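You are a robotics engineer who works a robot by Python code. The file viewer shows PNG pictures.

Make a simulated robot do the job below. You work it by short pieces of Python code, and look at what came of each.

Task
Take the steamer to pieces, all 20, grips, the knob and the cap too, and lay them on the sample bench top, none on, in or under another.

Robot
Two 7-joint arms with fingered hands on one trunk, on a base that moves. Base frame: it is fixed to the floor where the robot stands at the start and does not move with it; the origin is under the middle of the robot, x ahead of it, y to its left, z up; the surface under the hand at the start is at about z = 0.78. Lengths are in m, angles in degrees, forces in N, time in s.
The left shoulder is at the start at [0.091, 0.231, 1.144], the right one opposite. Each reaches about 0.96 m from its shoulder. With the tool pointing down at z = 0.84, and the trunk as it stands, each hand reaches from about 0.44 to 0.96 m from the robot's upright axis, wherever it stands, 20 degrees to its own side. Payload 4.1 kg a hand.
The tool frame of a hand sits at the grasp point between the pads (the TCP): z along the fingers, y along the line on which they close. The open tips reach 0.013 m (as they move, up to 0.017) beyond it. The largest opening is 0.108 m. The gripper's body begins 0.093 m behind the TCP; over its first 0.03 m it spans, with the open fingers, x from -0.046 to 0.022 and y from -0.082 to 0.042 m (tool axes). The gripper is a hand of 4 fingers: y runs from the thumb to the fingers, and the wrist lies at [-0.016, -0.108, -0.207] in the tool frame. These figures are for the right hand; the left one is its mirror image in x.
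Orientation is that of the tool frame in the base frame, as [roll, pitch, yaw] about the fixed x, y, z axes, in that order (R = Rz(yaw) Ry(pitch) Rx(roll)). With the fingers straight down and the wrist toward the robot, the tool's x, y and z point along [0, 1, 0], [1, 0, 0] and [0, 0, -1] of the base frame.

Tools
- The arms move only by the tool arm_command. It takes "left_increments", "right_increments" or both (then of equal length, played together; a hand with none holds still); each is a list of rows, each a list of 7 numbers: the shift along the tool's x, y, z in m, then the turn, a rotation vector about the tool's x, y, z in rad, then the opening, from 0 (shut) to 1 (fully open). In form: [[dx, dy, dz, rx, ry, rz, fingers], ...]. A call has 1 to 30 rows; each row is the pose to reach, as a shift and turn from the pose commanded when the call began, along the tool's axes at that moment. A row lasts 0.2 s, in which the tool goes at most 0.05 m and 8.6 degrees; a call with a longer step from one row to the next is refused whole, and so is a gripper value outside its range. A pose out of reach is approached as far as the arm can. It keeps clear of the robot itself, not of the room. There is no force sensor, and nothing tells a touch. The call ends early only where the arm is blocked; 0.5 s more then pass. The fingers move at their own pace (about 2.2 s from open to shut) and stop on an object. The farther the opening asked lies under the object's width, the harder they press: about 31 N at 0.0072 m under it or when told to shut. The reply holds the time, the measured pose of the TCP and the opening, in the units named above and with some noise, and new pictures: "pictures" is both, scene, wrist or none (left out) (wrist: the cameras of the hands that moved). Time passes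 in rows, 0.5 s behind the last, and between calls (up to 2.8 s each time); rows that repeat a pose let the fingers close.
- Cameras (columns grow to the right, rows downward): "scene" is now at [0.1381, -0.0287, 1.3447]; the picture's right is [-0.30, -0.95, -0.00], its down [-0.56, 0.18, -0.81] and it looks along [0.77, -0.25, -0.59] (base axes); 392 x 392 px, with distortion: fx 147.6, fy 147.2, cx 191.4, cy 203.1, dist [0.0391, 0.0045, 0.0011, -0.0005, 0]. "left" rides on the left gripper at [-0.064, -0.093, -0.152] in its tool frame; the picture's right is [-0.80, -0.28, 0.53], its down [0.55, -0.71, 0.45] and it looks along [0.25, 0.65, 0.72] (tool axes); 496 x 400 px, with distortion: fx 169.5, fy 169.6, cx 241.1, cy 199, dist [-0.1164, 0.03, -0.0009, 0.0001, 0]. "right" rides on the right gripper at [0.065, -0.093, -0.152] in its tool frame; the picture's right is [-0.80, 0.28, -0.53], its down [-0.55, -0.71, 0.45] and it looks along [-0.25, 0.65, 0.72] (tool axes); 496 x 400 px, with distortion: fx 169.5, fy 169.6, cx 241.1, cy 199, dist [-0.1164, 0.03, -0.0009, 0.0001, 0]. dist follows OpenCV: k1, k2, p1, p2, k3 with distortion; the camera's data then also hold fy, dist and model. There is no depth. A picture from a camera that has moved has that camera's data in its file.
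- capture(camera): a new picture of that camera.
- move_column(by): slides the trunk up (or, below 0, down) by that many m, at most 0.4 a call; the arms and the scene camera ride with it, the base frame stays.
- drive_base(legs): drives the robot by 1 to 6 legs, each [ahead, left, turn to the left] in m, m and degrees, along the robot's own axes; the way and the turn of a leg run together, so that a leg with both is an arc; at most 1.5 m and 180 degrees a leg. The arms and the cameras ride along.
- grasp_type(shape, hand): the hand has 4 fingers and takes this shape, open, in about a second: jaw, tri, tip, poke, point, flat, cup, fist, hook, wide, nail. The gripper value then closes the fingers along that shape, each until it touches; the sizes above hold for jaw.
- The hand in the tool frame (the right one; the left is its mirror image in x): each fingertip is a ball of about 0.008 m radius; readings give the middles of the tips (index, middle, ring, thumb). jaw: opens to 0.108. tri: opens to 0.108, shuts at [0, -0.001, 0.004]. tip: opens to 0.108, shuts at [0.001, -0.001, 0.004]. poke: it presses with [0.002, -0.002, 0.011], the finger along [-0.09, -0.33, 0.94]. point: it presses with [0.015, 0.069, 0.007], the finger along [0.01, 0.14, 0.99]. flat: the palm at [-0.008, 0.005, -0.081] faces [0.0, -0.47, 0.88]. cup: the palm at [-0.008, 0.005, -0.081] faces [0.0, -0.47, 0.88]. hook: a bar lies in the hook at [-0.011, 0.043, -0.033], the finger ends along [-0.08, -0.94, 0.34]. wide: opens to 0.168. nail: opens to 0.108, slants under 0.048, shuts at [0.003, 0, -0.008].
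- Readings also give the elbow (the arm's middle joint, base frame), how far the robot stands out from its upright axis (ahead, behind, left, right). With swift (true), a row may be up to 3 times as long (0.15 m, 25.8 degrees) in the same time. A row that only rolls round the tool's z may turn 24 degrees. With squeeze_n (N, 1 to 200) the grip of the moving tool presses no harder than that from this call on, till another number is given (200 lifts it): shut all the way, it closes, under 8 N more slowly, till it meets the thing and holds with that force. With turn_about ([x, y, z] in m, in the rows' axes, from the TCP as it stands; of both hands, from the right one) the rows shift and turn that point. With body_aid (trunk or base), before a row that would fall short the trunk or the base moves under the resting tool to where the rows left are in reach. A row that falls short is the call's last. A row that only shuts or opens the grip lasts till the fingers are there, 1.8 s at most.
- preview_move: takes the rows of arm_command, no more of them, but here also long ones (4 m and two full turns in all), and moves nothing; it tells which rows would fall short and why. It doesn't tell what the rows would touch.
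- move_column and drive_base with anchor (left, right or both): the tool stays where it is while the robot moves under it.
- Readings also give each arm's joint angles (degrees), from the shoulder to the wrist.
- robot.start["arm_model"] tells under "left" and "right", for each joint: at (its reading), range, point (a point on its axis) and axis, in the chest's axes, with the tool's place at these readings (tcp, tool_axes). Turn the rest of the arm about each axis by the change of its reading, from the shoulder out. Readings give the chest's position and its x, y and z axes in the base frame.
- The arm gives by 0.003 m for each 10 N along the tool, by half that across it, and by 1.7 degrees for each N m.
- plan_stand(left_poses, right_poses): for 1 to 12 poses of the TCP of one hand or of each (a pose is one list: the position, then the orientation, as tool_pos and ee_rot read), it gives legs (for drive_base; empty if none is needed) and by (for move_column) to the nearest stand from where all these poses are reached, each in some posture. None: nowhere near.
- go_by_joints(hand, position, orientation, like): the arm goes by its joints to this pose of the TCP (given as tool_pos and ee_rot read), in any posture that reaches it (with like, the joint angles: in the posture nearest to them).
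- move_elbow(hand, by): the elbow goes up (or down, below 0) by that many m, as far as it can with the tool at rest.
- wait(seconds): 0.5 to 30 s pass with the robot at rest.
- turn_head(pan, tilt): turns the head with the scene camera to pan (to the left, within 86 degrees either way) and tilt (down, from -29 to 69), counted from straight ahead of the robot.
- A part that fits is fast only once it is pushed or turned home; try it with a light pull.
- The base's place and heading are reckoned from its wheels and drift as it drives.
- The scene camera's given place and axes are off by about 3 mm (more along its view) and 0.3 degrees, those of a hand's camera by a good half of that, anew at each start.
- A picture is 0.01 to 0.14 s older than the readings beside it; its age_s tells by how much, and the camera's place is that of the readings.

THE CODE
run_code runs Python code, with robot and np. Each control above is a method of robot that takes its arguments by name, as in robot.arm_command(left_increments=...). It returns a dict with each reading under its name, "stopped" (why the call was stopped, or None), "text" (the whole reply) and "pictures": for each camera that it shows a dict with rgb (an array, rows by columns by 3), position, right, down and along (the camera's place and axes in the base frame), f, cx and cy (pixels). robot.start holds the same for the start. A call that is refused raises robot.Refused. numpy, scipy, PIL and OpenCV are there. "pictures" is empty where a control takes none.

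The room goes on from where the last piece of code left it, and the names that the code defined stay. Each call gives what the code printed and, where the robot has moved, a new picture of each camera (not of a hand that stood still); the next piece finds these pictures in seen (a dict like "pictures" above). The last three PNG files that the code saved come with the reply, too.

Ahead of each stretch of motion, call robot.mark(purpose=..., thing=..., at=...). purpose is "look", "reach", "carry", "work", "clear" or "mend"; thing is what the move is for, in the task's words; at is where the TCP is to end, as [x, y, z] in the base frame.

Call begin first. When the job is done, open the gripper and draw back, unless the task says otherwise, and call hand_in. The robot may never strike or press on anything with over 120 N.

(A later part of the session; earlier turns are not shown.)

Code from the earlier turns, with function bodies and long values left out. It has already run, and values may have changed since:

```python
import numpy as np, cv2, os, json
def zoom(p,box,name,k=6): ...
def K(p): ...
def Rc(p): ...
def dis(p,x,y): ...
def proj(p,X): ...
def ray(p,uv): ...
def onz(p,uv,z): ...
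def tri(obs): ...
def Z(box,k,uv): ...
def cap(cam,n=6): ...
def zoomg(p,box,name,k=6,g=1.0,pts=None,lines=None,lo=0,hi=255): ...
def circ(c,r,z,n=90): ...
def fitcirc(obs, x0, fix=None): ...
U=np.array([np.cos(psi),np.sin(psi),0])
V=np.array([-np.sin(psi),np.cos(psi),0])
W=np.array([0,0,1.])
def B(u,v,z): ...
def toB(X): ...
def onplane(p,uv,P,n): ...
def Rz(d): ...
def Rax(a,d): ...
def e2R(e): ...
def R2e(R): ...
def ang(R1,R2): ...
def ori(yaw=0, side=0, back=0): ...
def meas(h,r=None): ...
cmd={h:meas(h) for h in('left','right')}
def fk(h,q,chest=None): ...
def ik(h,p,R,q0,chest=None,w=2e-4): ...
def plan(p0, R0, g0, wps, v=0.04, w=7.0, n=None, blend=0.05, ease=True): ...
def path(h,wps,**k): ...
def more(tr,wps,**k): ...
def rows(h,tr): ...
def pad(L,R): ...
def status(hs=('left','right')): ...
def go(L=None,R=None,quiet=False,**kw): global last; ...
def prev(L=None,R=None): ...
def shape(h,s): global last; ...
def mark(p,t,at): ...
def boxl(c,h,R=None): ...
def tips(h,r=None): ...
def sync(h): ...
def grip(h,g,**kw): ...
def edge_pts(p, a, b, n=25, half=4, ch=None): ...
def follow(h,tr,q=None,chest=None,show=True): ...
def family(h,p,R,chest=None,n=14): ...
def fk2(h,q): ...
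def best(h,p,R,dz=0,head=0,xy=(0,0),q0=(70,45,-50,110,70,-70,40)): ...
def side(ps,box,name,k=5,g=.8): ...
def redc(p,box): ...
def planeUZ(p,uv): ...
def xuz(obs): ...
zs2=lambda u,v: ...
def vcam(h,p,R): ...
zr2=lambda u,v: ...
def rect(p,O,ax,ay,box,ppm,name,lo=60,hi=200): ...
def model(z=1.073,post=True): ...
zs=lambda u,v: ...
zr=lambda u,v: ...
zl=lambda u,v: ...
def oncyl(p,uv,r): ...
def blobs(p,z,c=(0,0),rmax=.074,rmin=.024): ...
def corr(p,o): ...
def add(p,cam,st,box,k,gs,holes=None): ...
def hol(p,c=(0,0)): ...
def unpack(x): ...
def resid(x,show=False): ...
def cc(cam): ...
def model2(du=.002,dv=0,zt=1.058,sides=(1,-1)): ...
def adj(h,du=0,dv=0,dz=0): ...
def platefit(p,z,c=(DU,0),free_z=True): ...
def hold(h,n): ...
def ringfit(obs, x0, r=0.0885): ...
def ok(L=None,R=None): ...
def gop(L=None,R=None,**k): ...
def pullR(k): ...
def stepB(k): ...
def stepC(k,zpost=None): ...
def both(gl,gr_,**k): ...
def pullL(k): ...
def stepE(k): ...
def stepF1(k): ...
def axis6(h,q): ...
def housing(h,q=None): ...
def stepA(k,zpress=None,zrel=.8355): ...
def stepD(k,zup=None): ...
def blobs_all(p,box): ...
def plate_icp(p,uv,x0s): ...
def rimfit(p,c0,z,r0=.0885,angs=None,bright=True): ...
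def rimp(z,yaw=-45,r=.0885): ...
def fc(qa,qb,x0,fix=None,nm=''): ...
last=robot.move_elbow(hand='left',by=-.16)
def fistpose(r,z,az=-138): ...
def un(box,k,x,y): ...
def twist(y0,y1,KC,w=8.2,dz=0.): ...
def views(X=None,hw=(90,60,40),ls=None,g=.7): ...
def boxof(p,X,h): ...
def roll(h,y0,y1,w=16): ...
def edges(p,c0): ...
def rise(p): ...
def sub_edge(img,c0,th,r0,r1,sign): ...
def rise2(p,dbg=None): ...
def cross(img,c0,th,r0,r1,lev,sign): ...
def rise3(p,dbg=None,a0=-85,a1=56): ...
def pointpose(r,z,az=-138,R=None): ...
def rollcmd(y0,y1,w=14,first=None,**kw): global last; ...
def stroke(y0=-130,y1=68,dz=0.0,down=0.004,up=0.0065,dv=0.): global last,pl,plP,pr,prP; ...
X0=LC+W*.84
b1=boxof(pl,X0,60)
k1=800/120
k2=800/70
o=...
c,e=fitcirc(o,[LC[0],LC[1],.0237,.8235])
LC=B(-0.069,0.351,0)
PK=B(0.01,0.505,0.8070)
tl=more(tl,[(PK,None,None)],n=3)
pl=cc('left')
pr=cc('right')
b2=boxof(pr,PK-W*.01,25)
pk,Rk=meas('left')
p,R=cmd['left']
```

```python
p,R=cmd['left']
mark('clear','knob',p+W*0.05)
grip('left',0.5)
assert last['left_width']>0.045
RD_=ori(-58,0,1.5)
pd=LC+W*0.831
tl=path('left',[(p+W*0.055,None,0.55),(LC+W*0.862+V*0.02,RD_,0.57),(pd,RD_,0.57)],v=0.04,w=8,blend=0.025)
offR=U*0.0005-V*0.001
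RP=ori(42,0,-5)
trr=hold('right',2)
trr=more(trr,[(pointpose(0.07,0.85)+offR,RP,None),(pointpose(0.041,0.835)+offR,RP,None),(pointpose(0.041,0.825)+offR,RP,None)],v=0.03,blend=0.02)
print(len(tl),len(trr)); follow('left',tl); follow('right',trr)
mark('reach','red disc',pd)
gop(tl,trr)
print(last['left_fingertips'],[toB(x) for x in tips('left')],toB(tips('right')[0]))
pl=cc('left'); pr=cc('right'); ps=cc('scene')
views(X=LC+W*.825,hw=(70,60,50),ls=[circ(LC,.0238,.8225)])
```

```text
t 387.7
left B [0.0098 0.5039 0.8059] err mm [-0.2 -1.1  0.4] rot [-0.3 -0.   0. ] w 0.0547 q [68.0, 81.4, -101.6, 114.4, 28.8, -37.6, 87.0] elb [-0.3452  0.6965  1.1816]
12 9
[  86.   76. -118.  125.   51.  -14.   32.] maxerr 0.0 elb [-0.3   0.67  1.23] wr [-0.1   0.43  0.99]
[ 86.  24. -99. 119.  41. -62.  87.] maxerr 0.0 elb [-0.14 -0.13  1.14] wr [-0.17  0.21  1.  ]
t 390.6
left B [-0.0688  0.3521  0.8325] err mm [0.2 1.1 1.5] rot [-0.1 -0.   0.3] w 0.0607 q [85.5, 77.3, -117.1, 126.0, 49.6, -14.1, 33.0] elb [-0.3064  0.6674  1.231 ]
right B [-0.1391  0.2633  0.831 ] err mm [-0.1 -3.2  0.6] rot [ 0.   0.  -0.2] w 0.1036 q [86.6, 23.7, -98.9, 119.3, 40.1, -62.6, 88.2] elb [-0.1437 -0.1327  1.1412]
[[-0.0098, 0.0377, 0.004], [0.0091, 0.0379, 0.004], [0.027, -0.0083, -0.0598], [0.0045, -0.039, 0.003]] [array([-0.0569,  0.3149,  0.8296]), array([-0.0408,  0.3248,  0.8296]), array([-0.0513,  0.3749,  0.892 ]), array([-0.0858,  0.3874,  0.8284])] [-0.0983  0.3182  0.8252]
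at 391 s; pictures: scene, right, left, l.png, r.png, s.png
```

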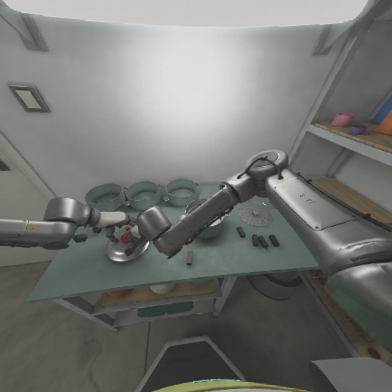

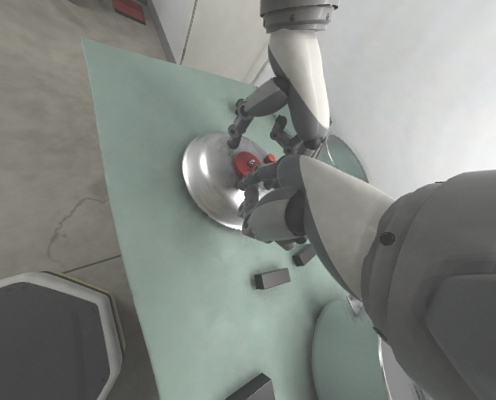

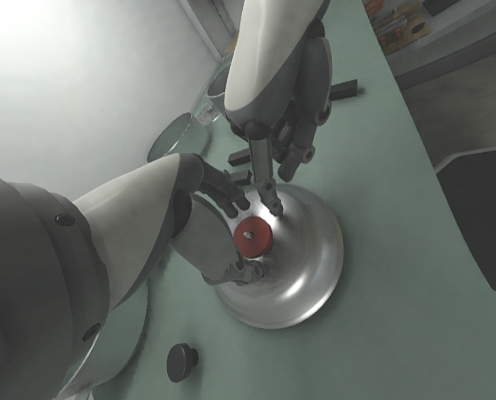

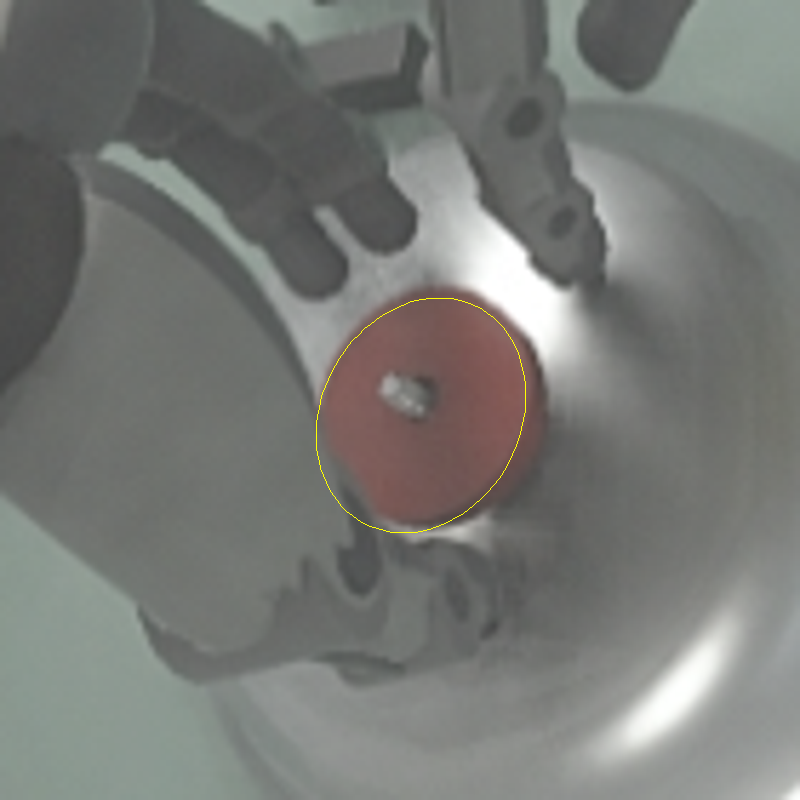

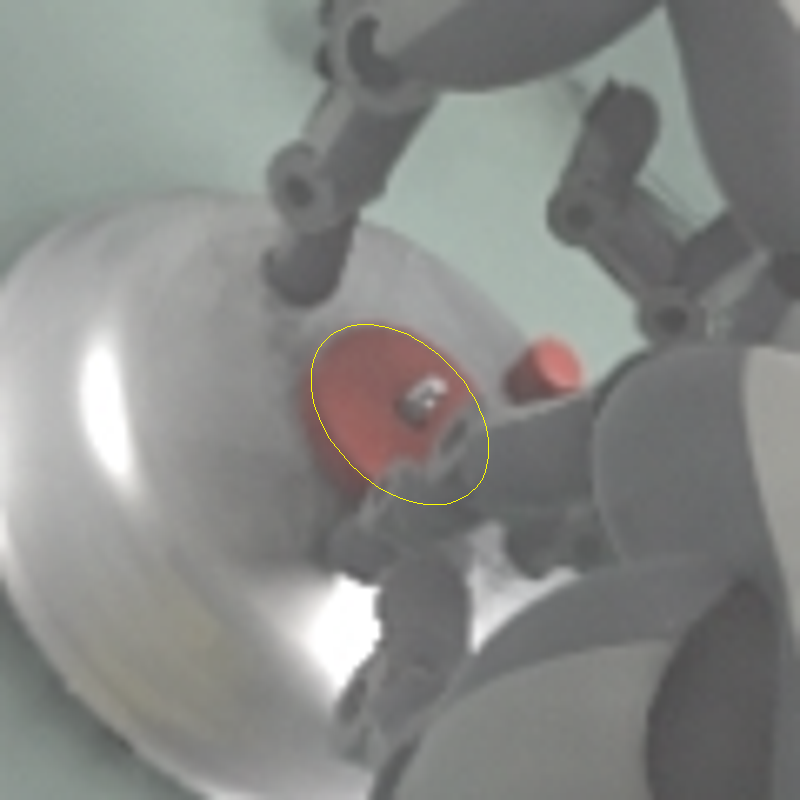

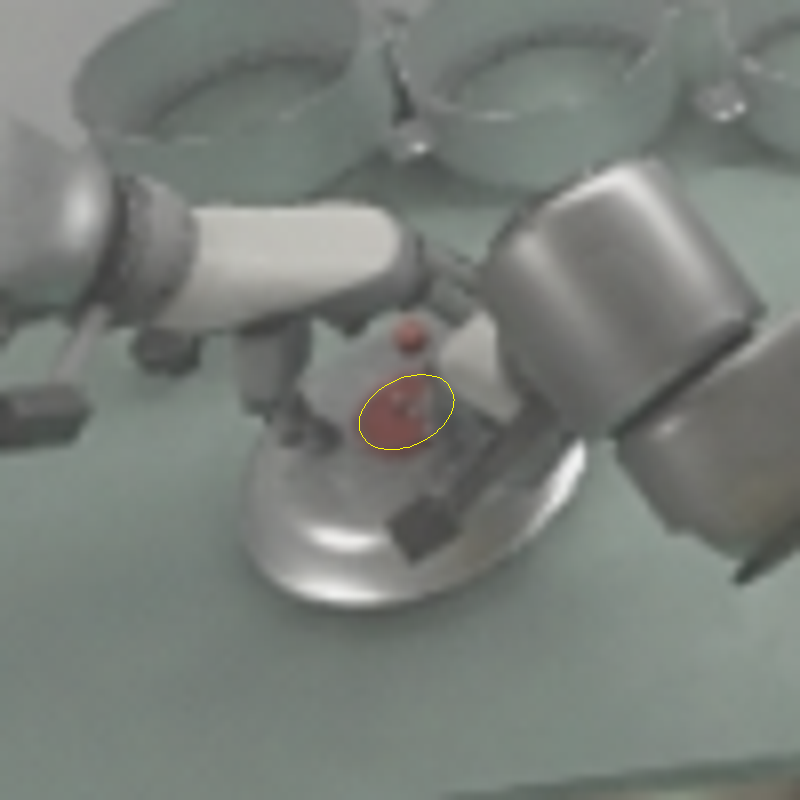

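```python
p,R=cmd['left']; pR,RR=cmd['right']
pg=p-U*0.001-V*0.0023-W*0.0098
tl=path('left',[(pg,None,0.53)],n=3)
trr=path('right',[(pR+V*0.002-W*0.010,None,None)],n=3)
mark('reach','red disc',pg)
go(tl,trr)
print([toB(x) for x in tips('left')],toB(tips('right')[0]))
```

```text
t 391.7
left B [-0.0707  0.349   0.8287] err mm [-0.7  0.3  7.5] rot [0.9 0.  0. ] w 0.055 q [85.3, 76.3, -117.2, 125.4, 49.7, -14.7, 32.9] elb [-0.3006  0.665   1.2297]
right B [-0.1398  0.2683  0.8264] err mm [-0.8 -0.2  6. ] rot [ 0.7 -1.  -0.3] w 0.0 q [85.2, 23.0, -99.2, 118.5, 37.4, -62.6, 88.9] elb [-0.1413 -0.1336  1.1345]
[array([-0.0606,  0.3172,  0.8251]), array([-0.0464,  0.3259,  0.8253]), array([-0.0524,  0.3707,  0.8898]), array([-0.0878,  0.3832,  0.8257])] [-0.0978  0.3243  0.8232]
at 392 s; pictures: scene, right, left
```

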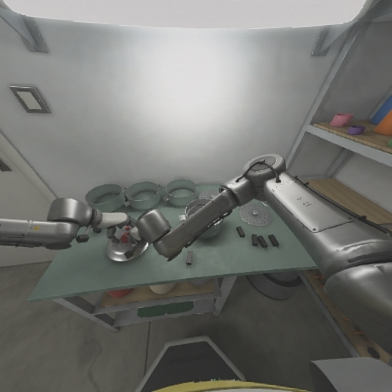

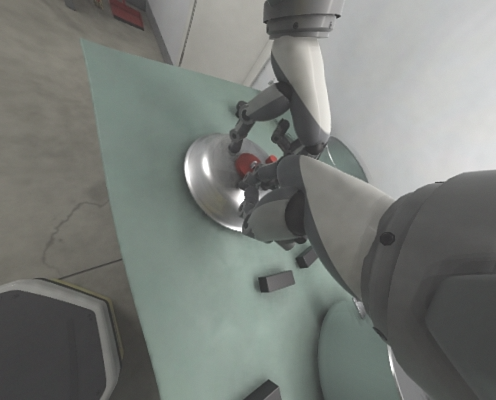

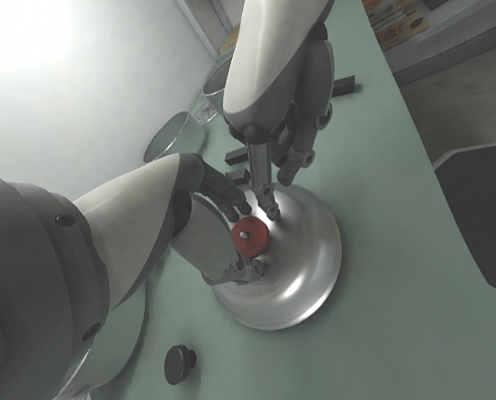

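```python
pl=cc('left'); pr=cc('right'); print(last['left_fingertips'])
T=list(tips('left'))+[tips('right')[0]]
LCm=B(-0.070,0.3495,0)
zoomg(pr,(220,125,280,185),'r.png',k=15,g=.6,pts=T,lines=[circ(LCm,.0238,.8225),circ(LCm,.0238,.8175)])
zoomg(pl,(215,195,295,290),'l.png',k=10,g=.6,pts=T,lines=[circ(LCm,.0238,.8225),circ(LCm,.0238,.8175)])
```

```text
[[-0.0083, 0.0323, 0.0039], [0.0084, 0.0325, 0.0038], [0.0273, -0.008, -0.061], [0.0036, -0.0381, 0.0026]]
at 392 s; pictures: r.png, l.png
```

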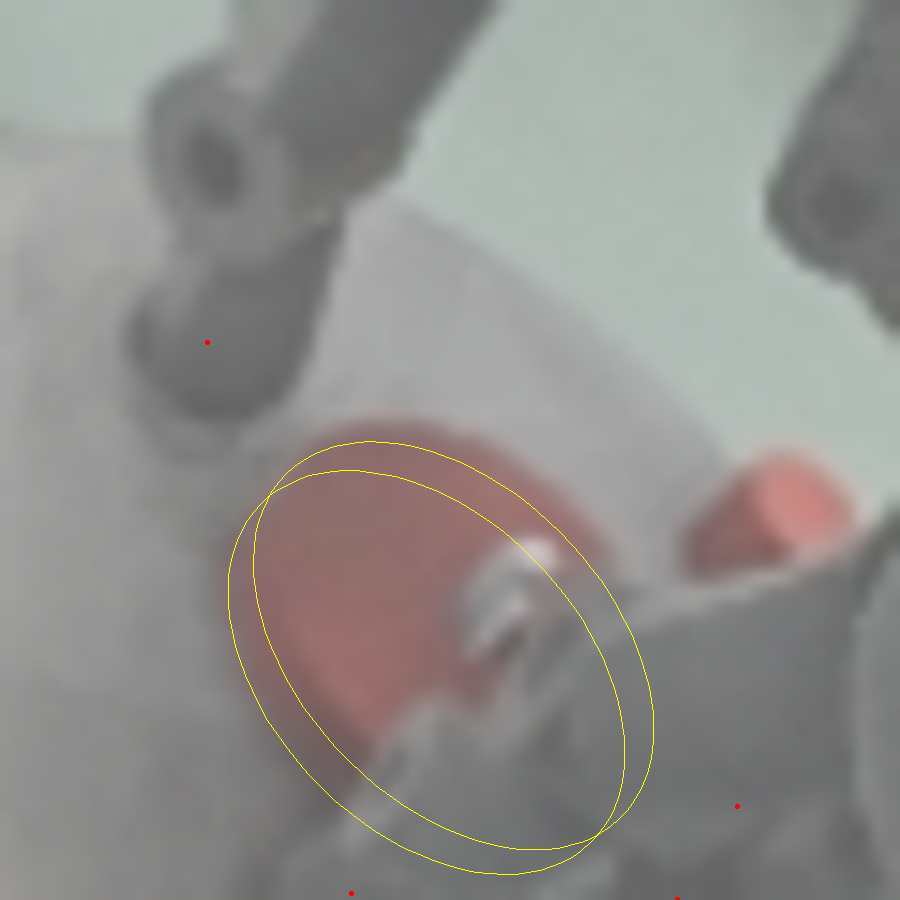

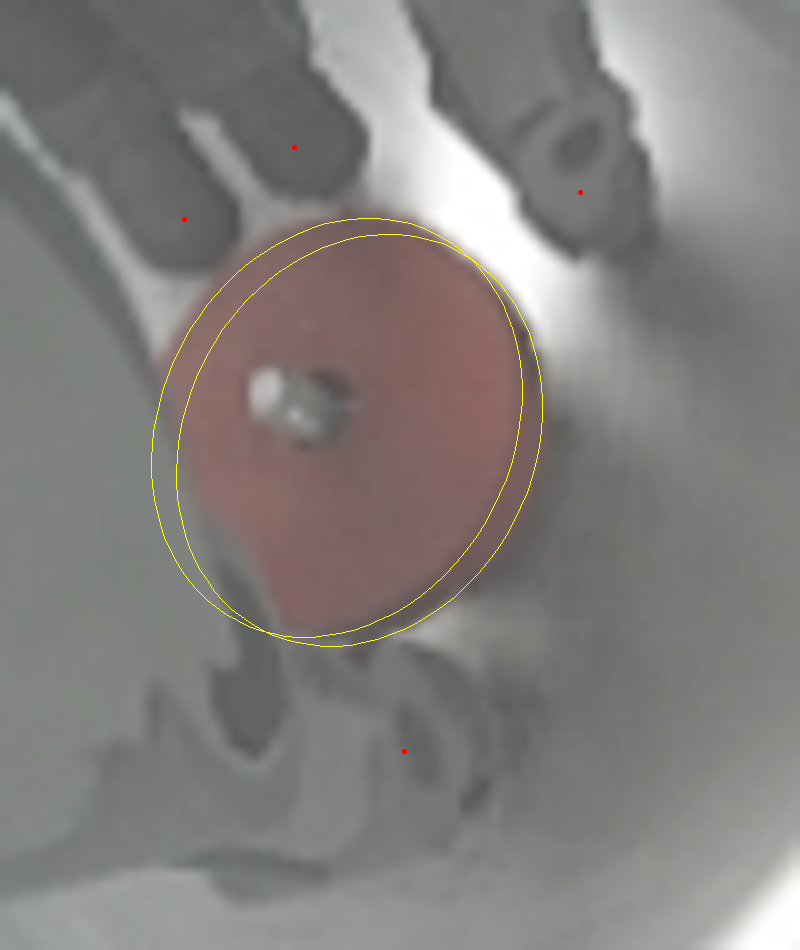

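```python
p,R=cmd['left']
go([(p+W*0.0042,R,0.52)],quiet=True,squeeze_n=10)
grip('left',0.0); print(last['left_fingertips'],[toB(x) for x in tips('left')])
pl0=cc('left'); pr0=cc('right')
p,R=cmd['left']
mark('carry','red disc',p+W*0.008)
go(path('left',[(p+W*0.008,None,None)],n=2)); print(last['left_fingertips'])
pl=cc('left'); pr=cc('right')
side([pr0,pr],(220,125,280,185),'r.png',k=11,g=.6)
side([pl0,pl],(215,195,295,290),'l.png',k=8,g=.6)
```

```text
t 393.5
left B [-0.0706  0.3491  0.8289] err mm [-0.6  0.4  3.5] rot [ 0.2  0.2 -0. ] w 0.0418 q [84.6, 76.9, -116.6, 125.7, 49.2, -14.2, 33.1] elb [-0.301   0.6664  1.2284]
[[-0.0096, 0.0253, 0.0038], [0.0091, 0.026, 0.004], [0.028, -0.0073, -0.0625], [0.0032, -0.032, 0.0033]] [array([-0.0653,  0.3224,  0.8257]), array([-0.0491,  0.3318,  0.8255]), array([-0.0514,  0.3713,  0.8912]), array([-0.0848,  0.3778,  0.8249])]
t 394.4
left B [-0.0709  0.3481  0.8342] err mm [-0.9 -0.6  0.8] rot [-0.   0.1  0. ] w 0.0315 q [85.6, 77.2, -116.9, 126.1, 50.0, -14.2, 32.9] elb [-0.3064  0.6684  1.2355]
[[-0.009, 0.0189, 0.0033], [0.009, 0.0228, 0.0043], [0.0271, -0.0063, -0.0692], [0.0025, -0.0253, 0.002]]
at 394 s; pictures: scene, right, left, r.png, l.png
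```

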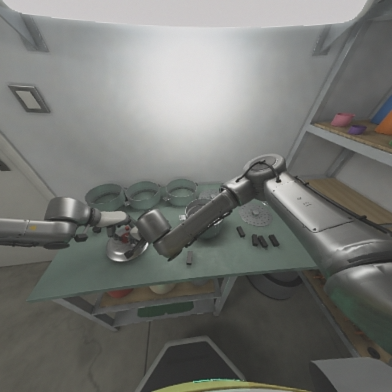

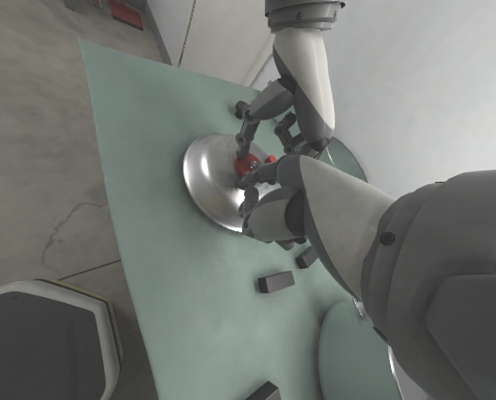

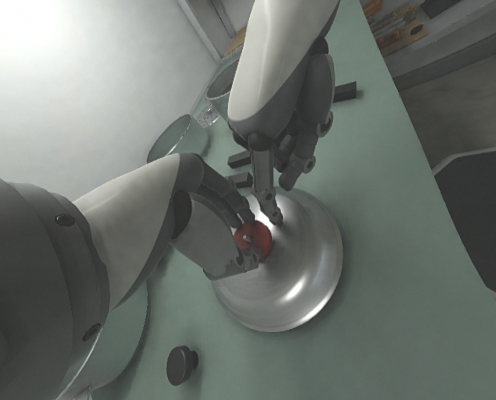

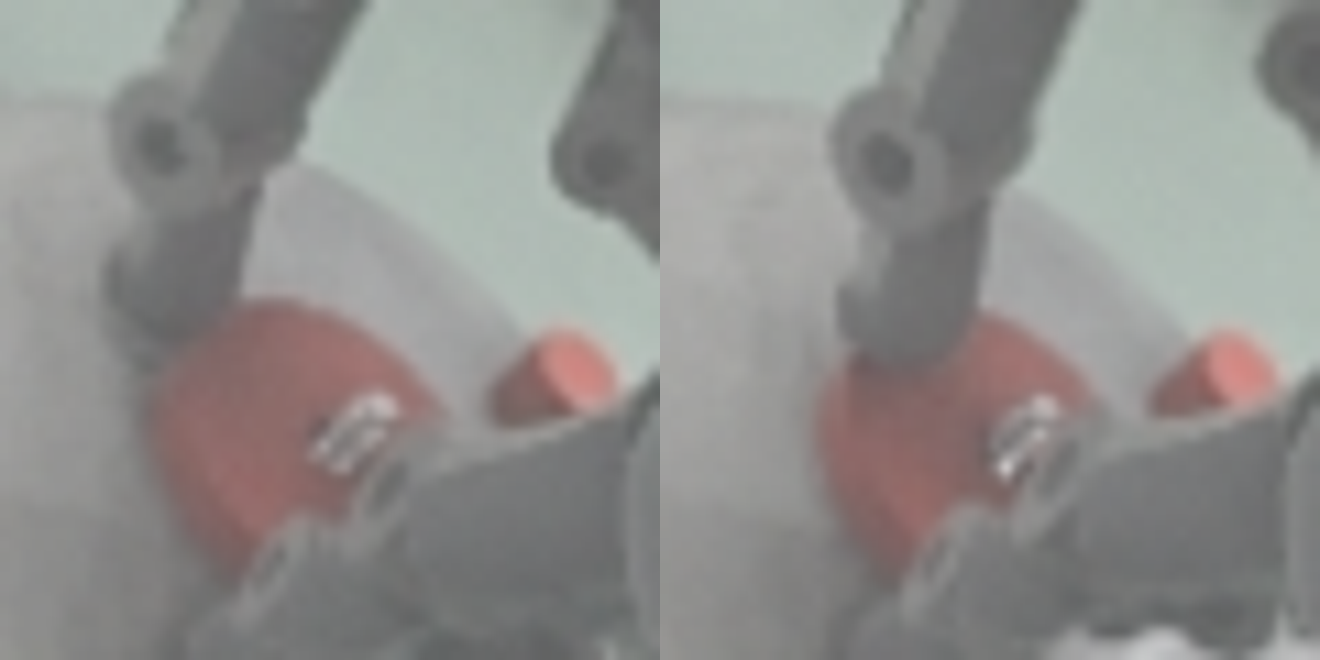

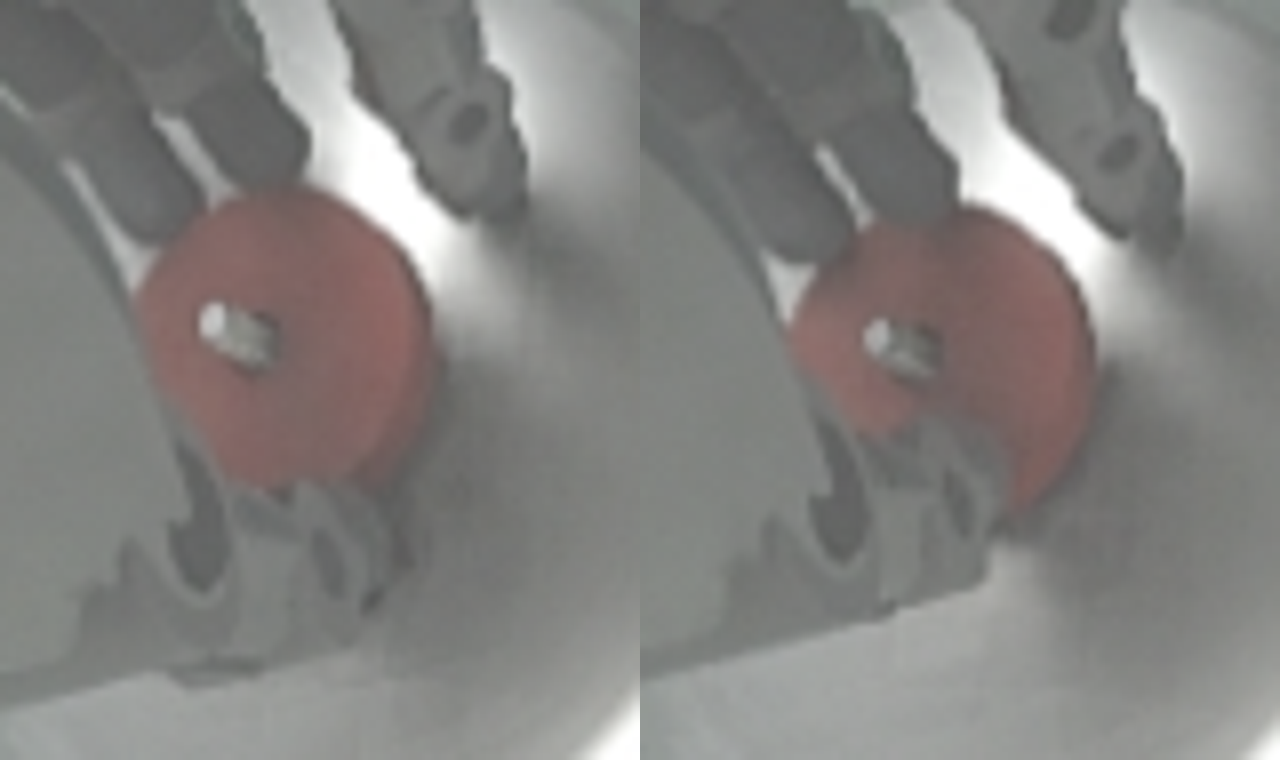

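```python
p,R=cmd['left']
pu=p+W*0.006
mark('mend','red disc',pu)
go(path('left',[(pu,ori(-58),0.5)],n=2),quiet=True)
shape('left','nail')
grip('left',0.55)
print(last['left_fingertips'],[toB(x) for x in tips('left')])
pl=cc('left'); pr=cc('right')
T=list(tips('left'))
zoomg(pr,(205,105,305,205),'r.png',k=9,g=.6,pts=T,lines=[circ(LCm,.0238,.8225)])
zoomg(pl,(195,175,305,300),'l.png',k=8,g=.6,pts=T,lines=[circ(LCm,.0238,.8225)])
```

```text
nail 0.0988 [[-0.0007, 0.0609, 0.0035], [0.0104, -0.0037, -0.0482], [0.0268, -0.0078, -0.0601], [0.0068, -0.0617, 0.0025]]
t 397.9
left B [-0.0704  0.3481  0.8394] err mm [-0.4 -0.6  0. ] rot [ 0.1 -0.2  0.2] w 0.0597 q [88.9, 76.7, -119.1, 126.6, 52.9, -15.3, 31.8] elb [-0.2983  0.6635  1.2453]
[[-0.0001, 0.0365, -0.0019], [0.0098, -0.0043, -0.0508], [0.0268, -0.0078, -0.0601], [0.0032, -0.0377, -0.0039]] [array([-0.051 ,  0.3171,  0.8413]), array([-0.0646,  0.3568,  0.8902]), array([-0.0521,  0.3689,  0.8996]), array([-0.0878,  0.3817,  0.8433])]
at 398 s; pictures: scene, left, r.png, l.png
```

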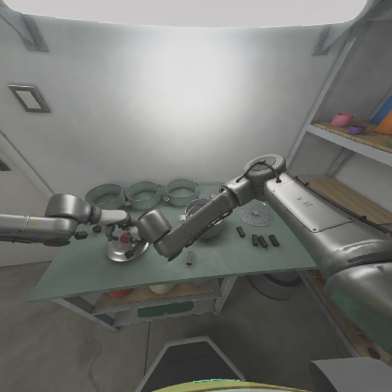

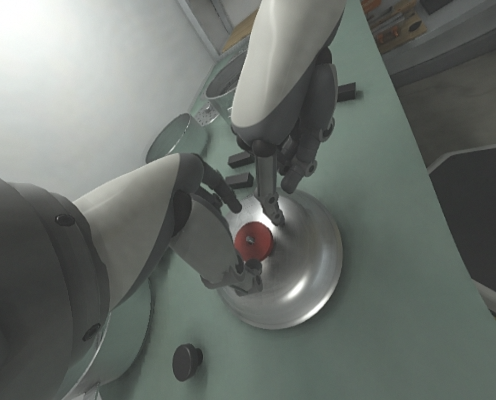

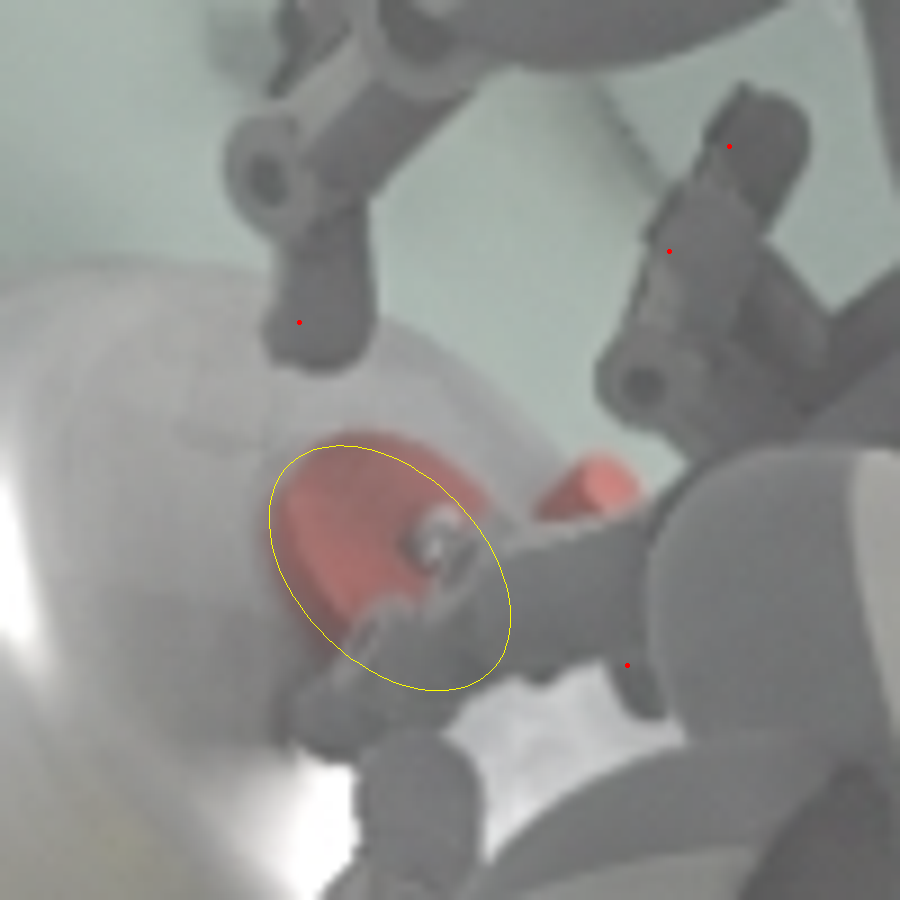

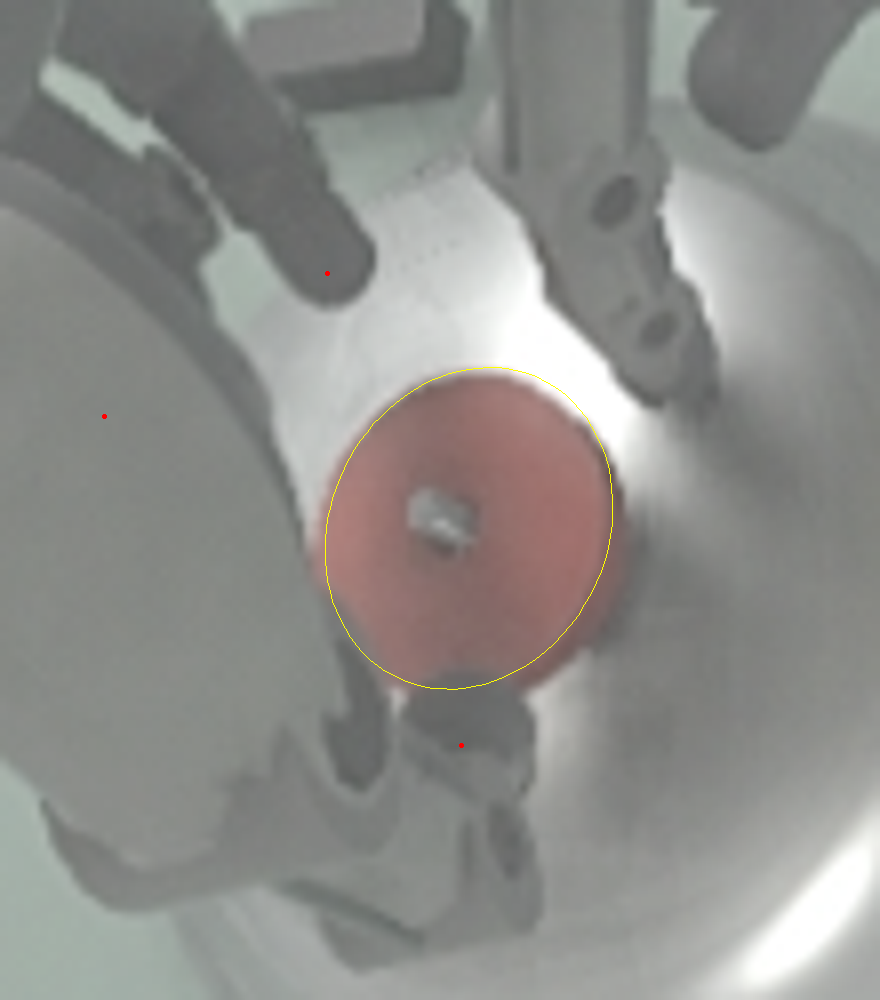

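```python
pg=B(-0.0706,0.3498,0.8185); Rn=ori(-58,0,1.5)
mark('reach','red disc',pg)
tl=path('left',[(pg+W*0.012,Rn,0.51),(pg,Rn,0.51)],n=4,blend=0.002)
go(tl,squeeze_n=5)
print(last['left_fingertips'],[toB(x) for x in tips('left')])
pl=cc('left'); pr=cc('right')
T=list(tips('left'))
zoomg(pr,(220,125,280,185),'r.png',k=15,g=.6,pts=T)
zoomg(pl,(210,190,295,290),'l.png',k=10,g=.6,pts=T)
```

```text
t 399.2
left B [-0.0695  0.3493  0.821 ] err mm [ 1.1 -0.5  2.5] rot [0.3 0.1 0. ] w 0.0545 q [82.8, 76.4, -115.5, 124.9, 48.2, -14.2, 33.3] elb [-0.3011  0.6698  1.2223]
[[-0.0008, 0.0338, -0.0038], [0.0098, -0.0039, -0.0516], [0.0268, -0.0078, -0.0601], [0.002, -0.0357, -0.0061]] [array([-0.0523,  0.3203,  0.8255]), array([-0.0638,  0.3588,  0.8725]), array([-0.0515,  0.3712,  0.8809]), array([-0.0868,  0.3808,  0.8264])]
at 399 s; pictures: scene, right, left, r.png, l.png
```

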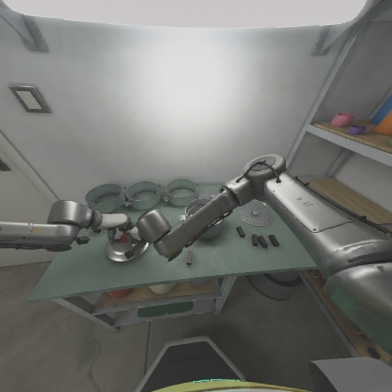

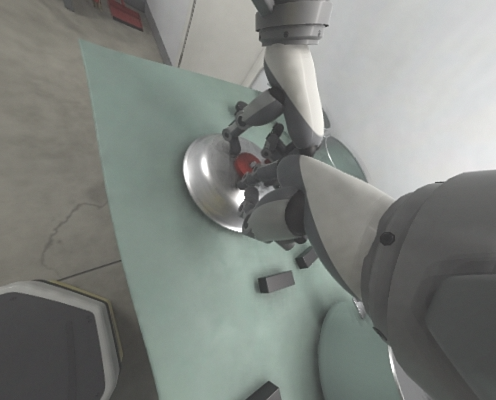

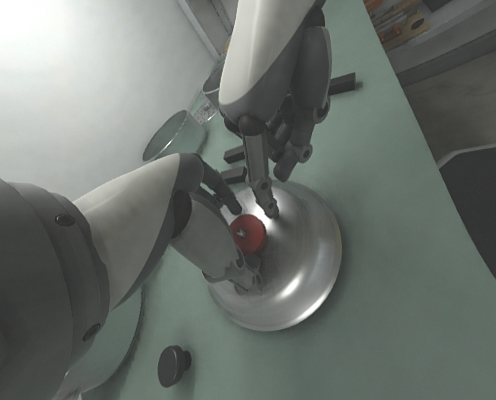

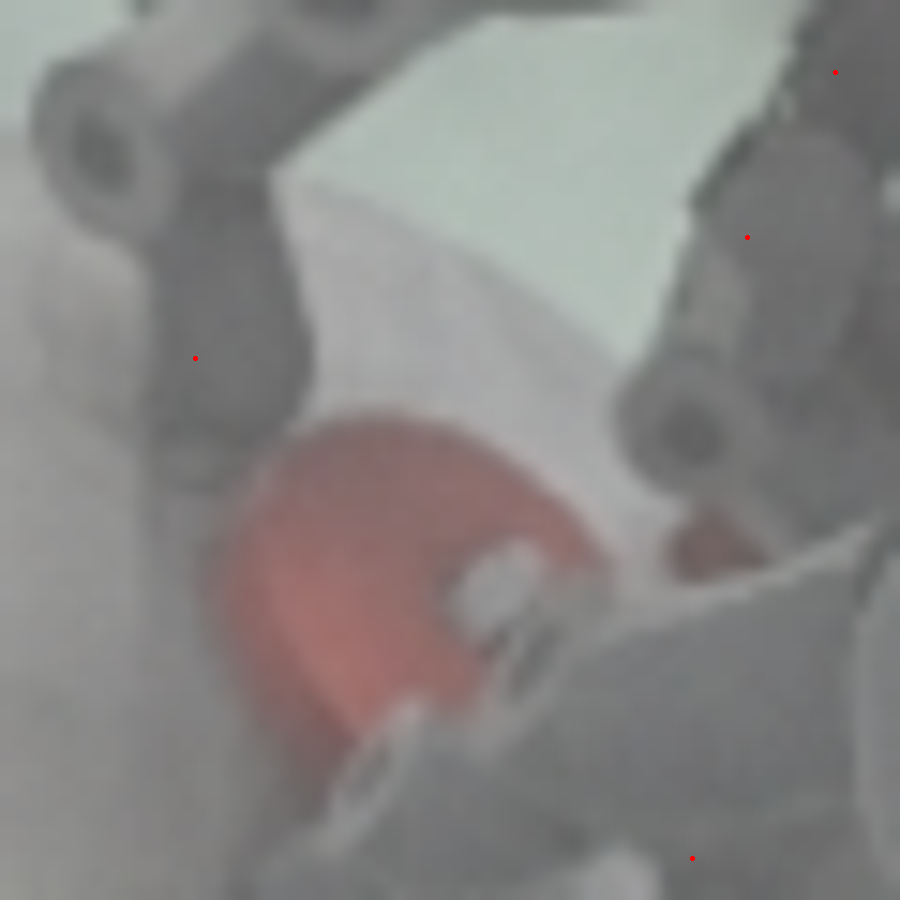

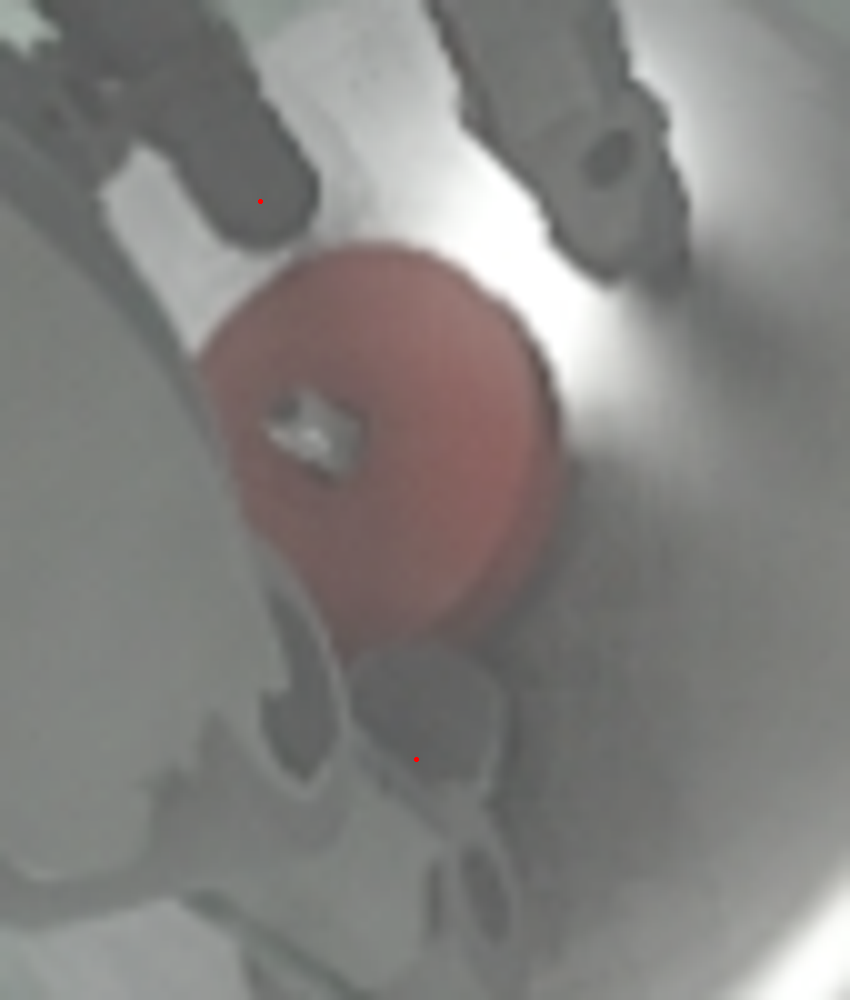

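```python
p,R=cmd['left']
go([(p-W*0.001,R,0.47),(p-W*0.0025,R,0.43)],quiet=True)
grip('left',0.0)
print(last['left_fingertips'],[toB(x) for x in tips('left')])
pl0=cc('left'); pr0=cc('right')
T=list(tips('left'))
zoomg(pr0,(220,125,280,185),'r.png',k=15,g=.6,pts=T)
zoomg(pl0,(210,190,295,290),'l.png',k=10,g=.6,pts=T)
```

```text
t 400.8
left B [-0.0702  0.3514  0.8175] err mm [0.4 1.6 1.5] rot [ 0.2  0.2 -0. ] w 0.0426 q [81.6, 76.5, -114.8, 124.8, 47.2, -14.2, 33.7] elb [-0.3067  0.6723  1.2163]
[[-0.001, 0.0279, -0.0081], [0.0098, -0.0032, -0.0608], [0.027, -0.0051, -0.0695], [0.0013, -0.0298, -0.0088]] [array([-0.0563,  0.3274,  0.8262]), array([-0.0642,  0.3606,  0.8782]), array([-0.0507,  0.3715,  0.8868]), array([-0.085 ,  0.3776,  0.8256])]
at 401 s; pictures: scene, left, r.png, l.png
```

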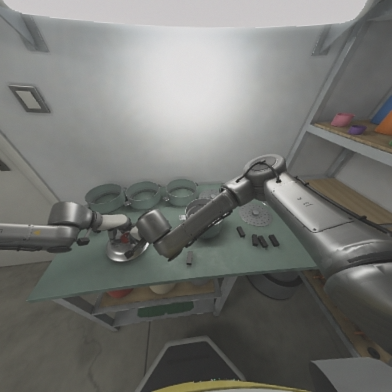

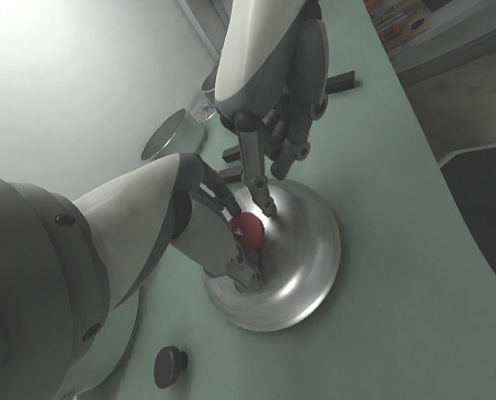

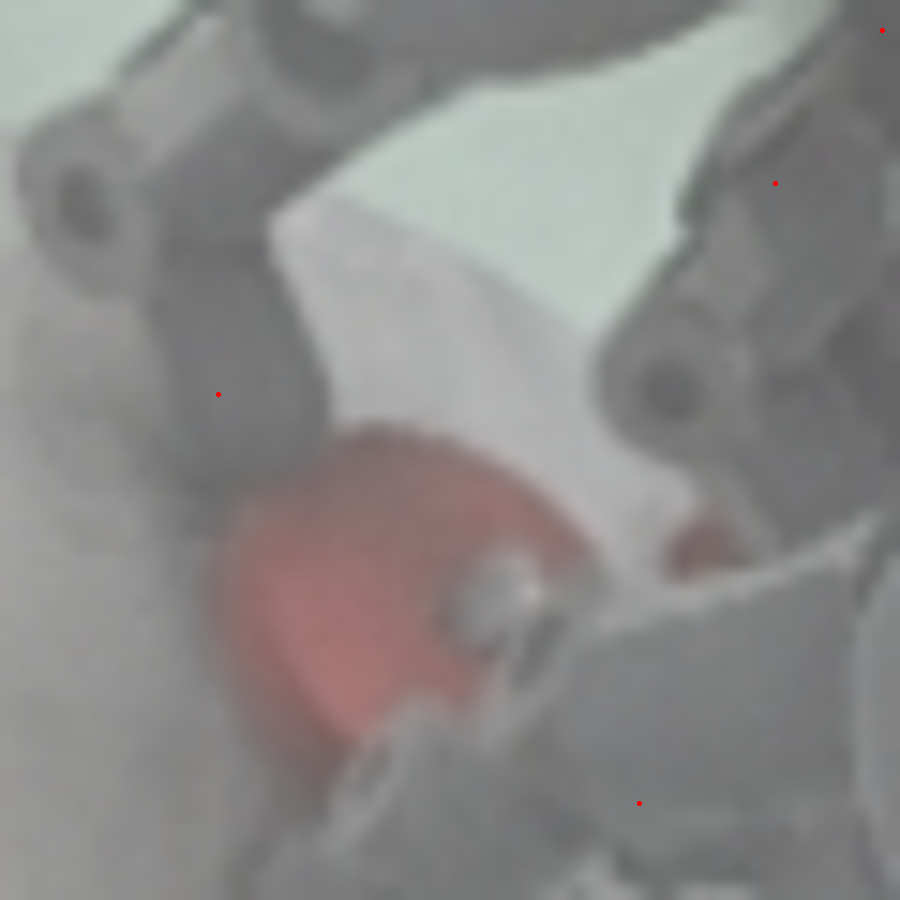

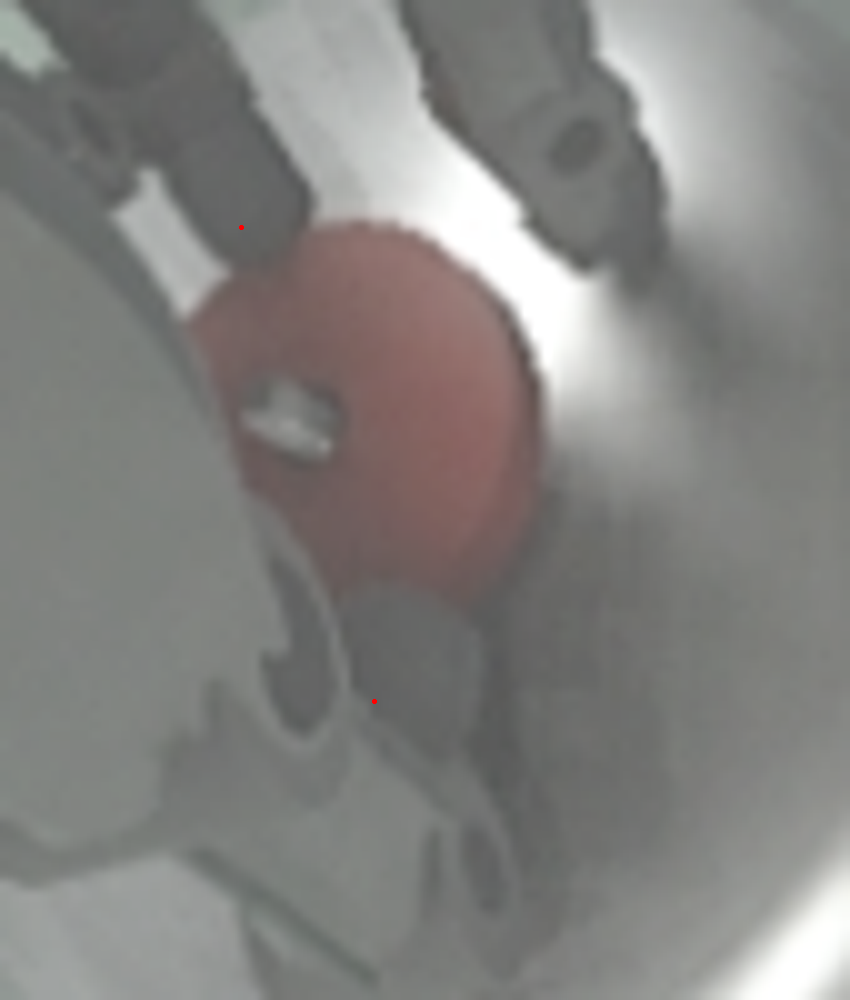

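```python
p,R=cmd['left']
mark('carry','red disc',p+W*0.008)
go([(p+W*0.003,R,0.),(p+W*0.008,R,0.)]); print(last['left_fingertips'])
pl=cc('left'); pr=cc('right')
side([pr0,pr],(220,125,280,185),'r.png',k=11,g=.6)
side([pl0,pl],(210,190,295,290),'l.png',k=8,g=.6)
```

```text
t 401.7
left B [-0.0709  0.3488  0.8253] err mm [-0.3 -1.   1.3] rot [0.1 0.  0. ] w 0.0408 q [83.3, 76.8, -115.6, 125.3, 48.6, -14.2, 33.2] elb [-0.3032  0.6686  1.2244]
[[-0.0006, 0.0256, -0.008], [0.0098, -0.0032, -0.0608], [0.027, -0.0051, -0.0695], [0.0013, -0.0298, -0.0088]]
at 402 s; pictures: scene, right, left, r.png, l.png
```

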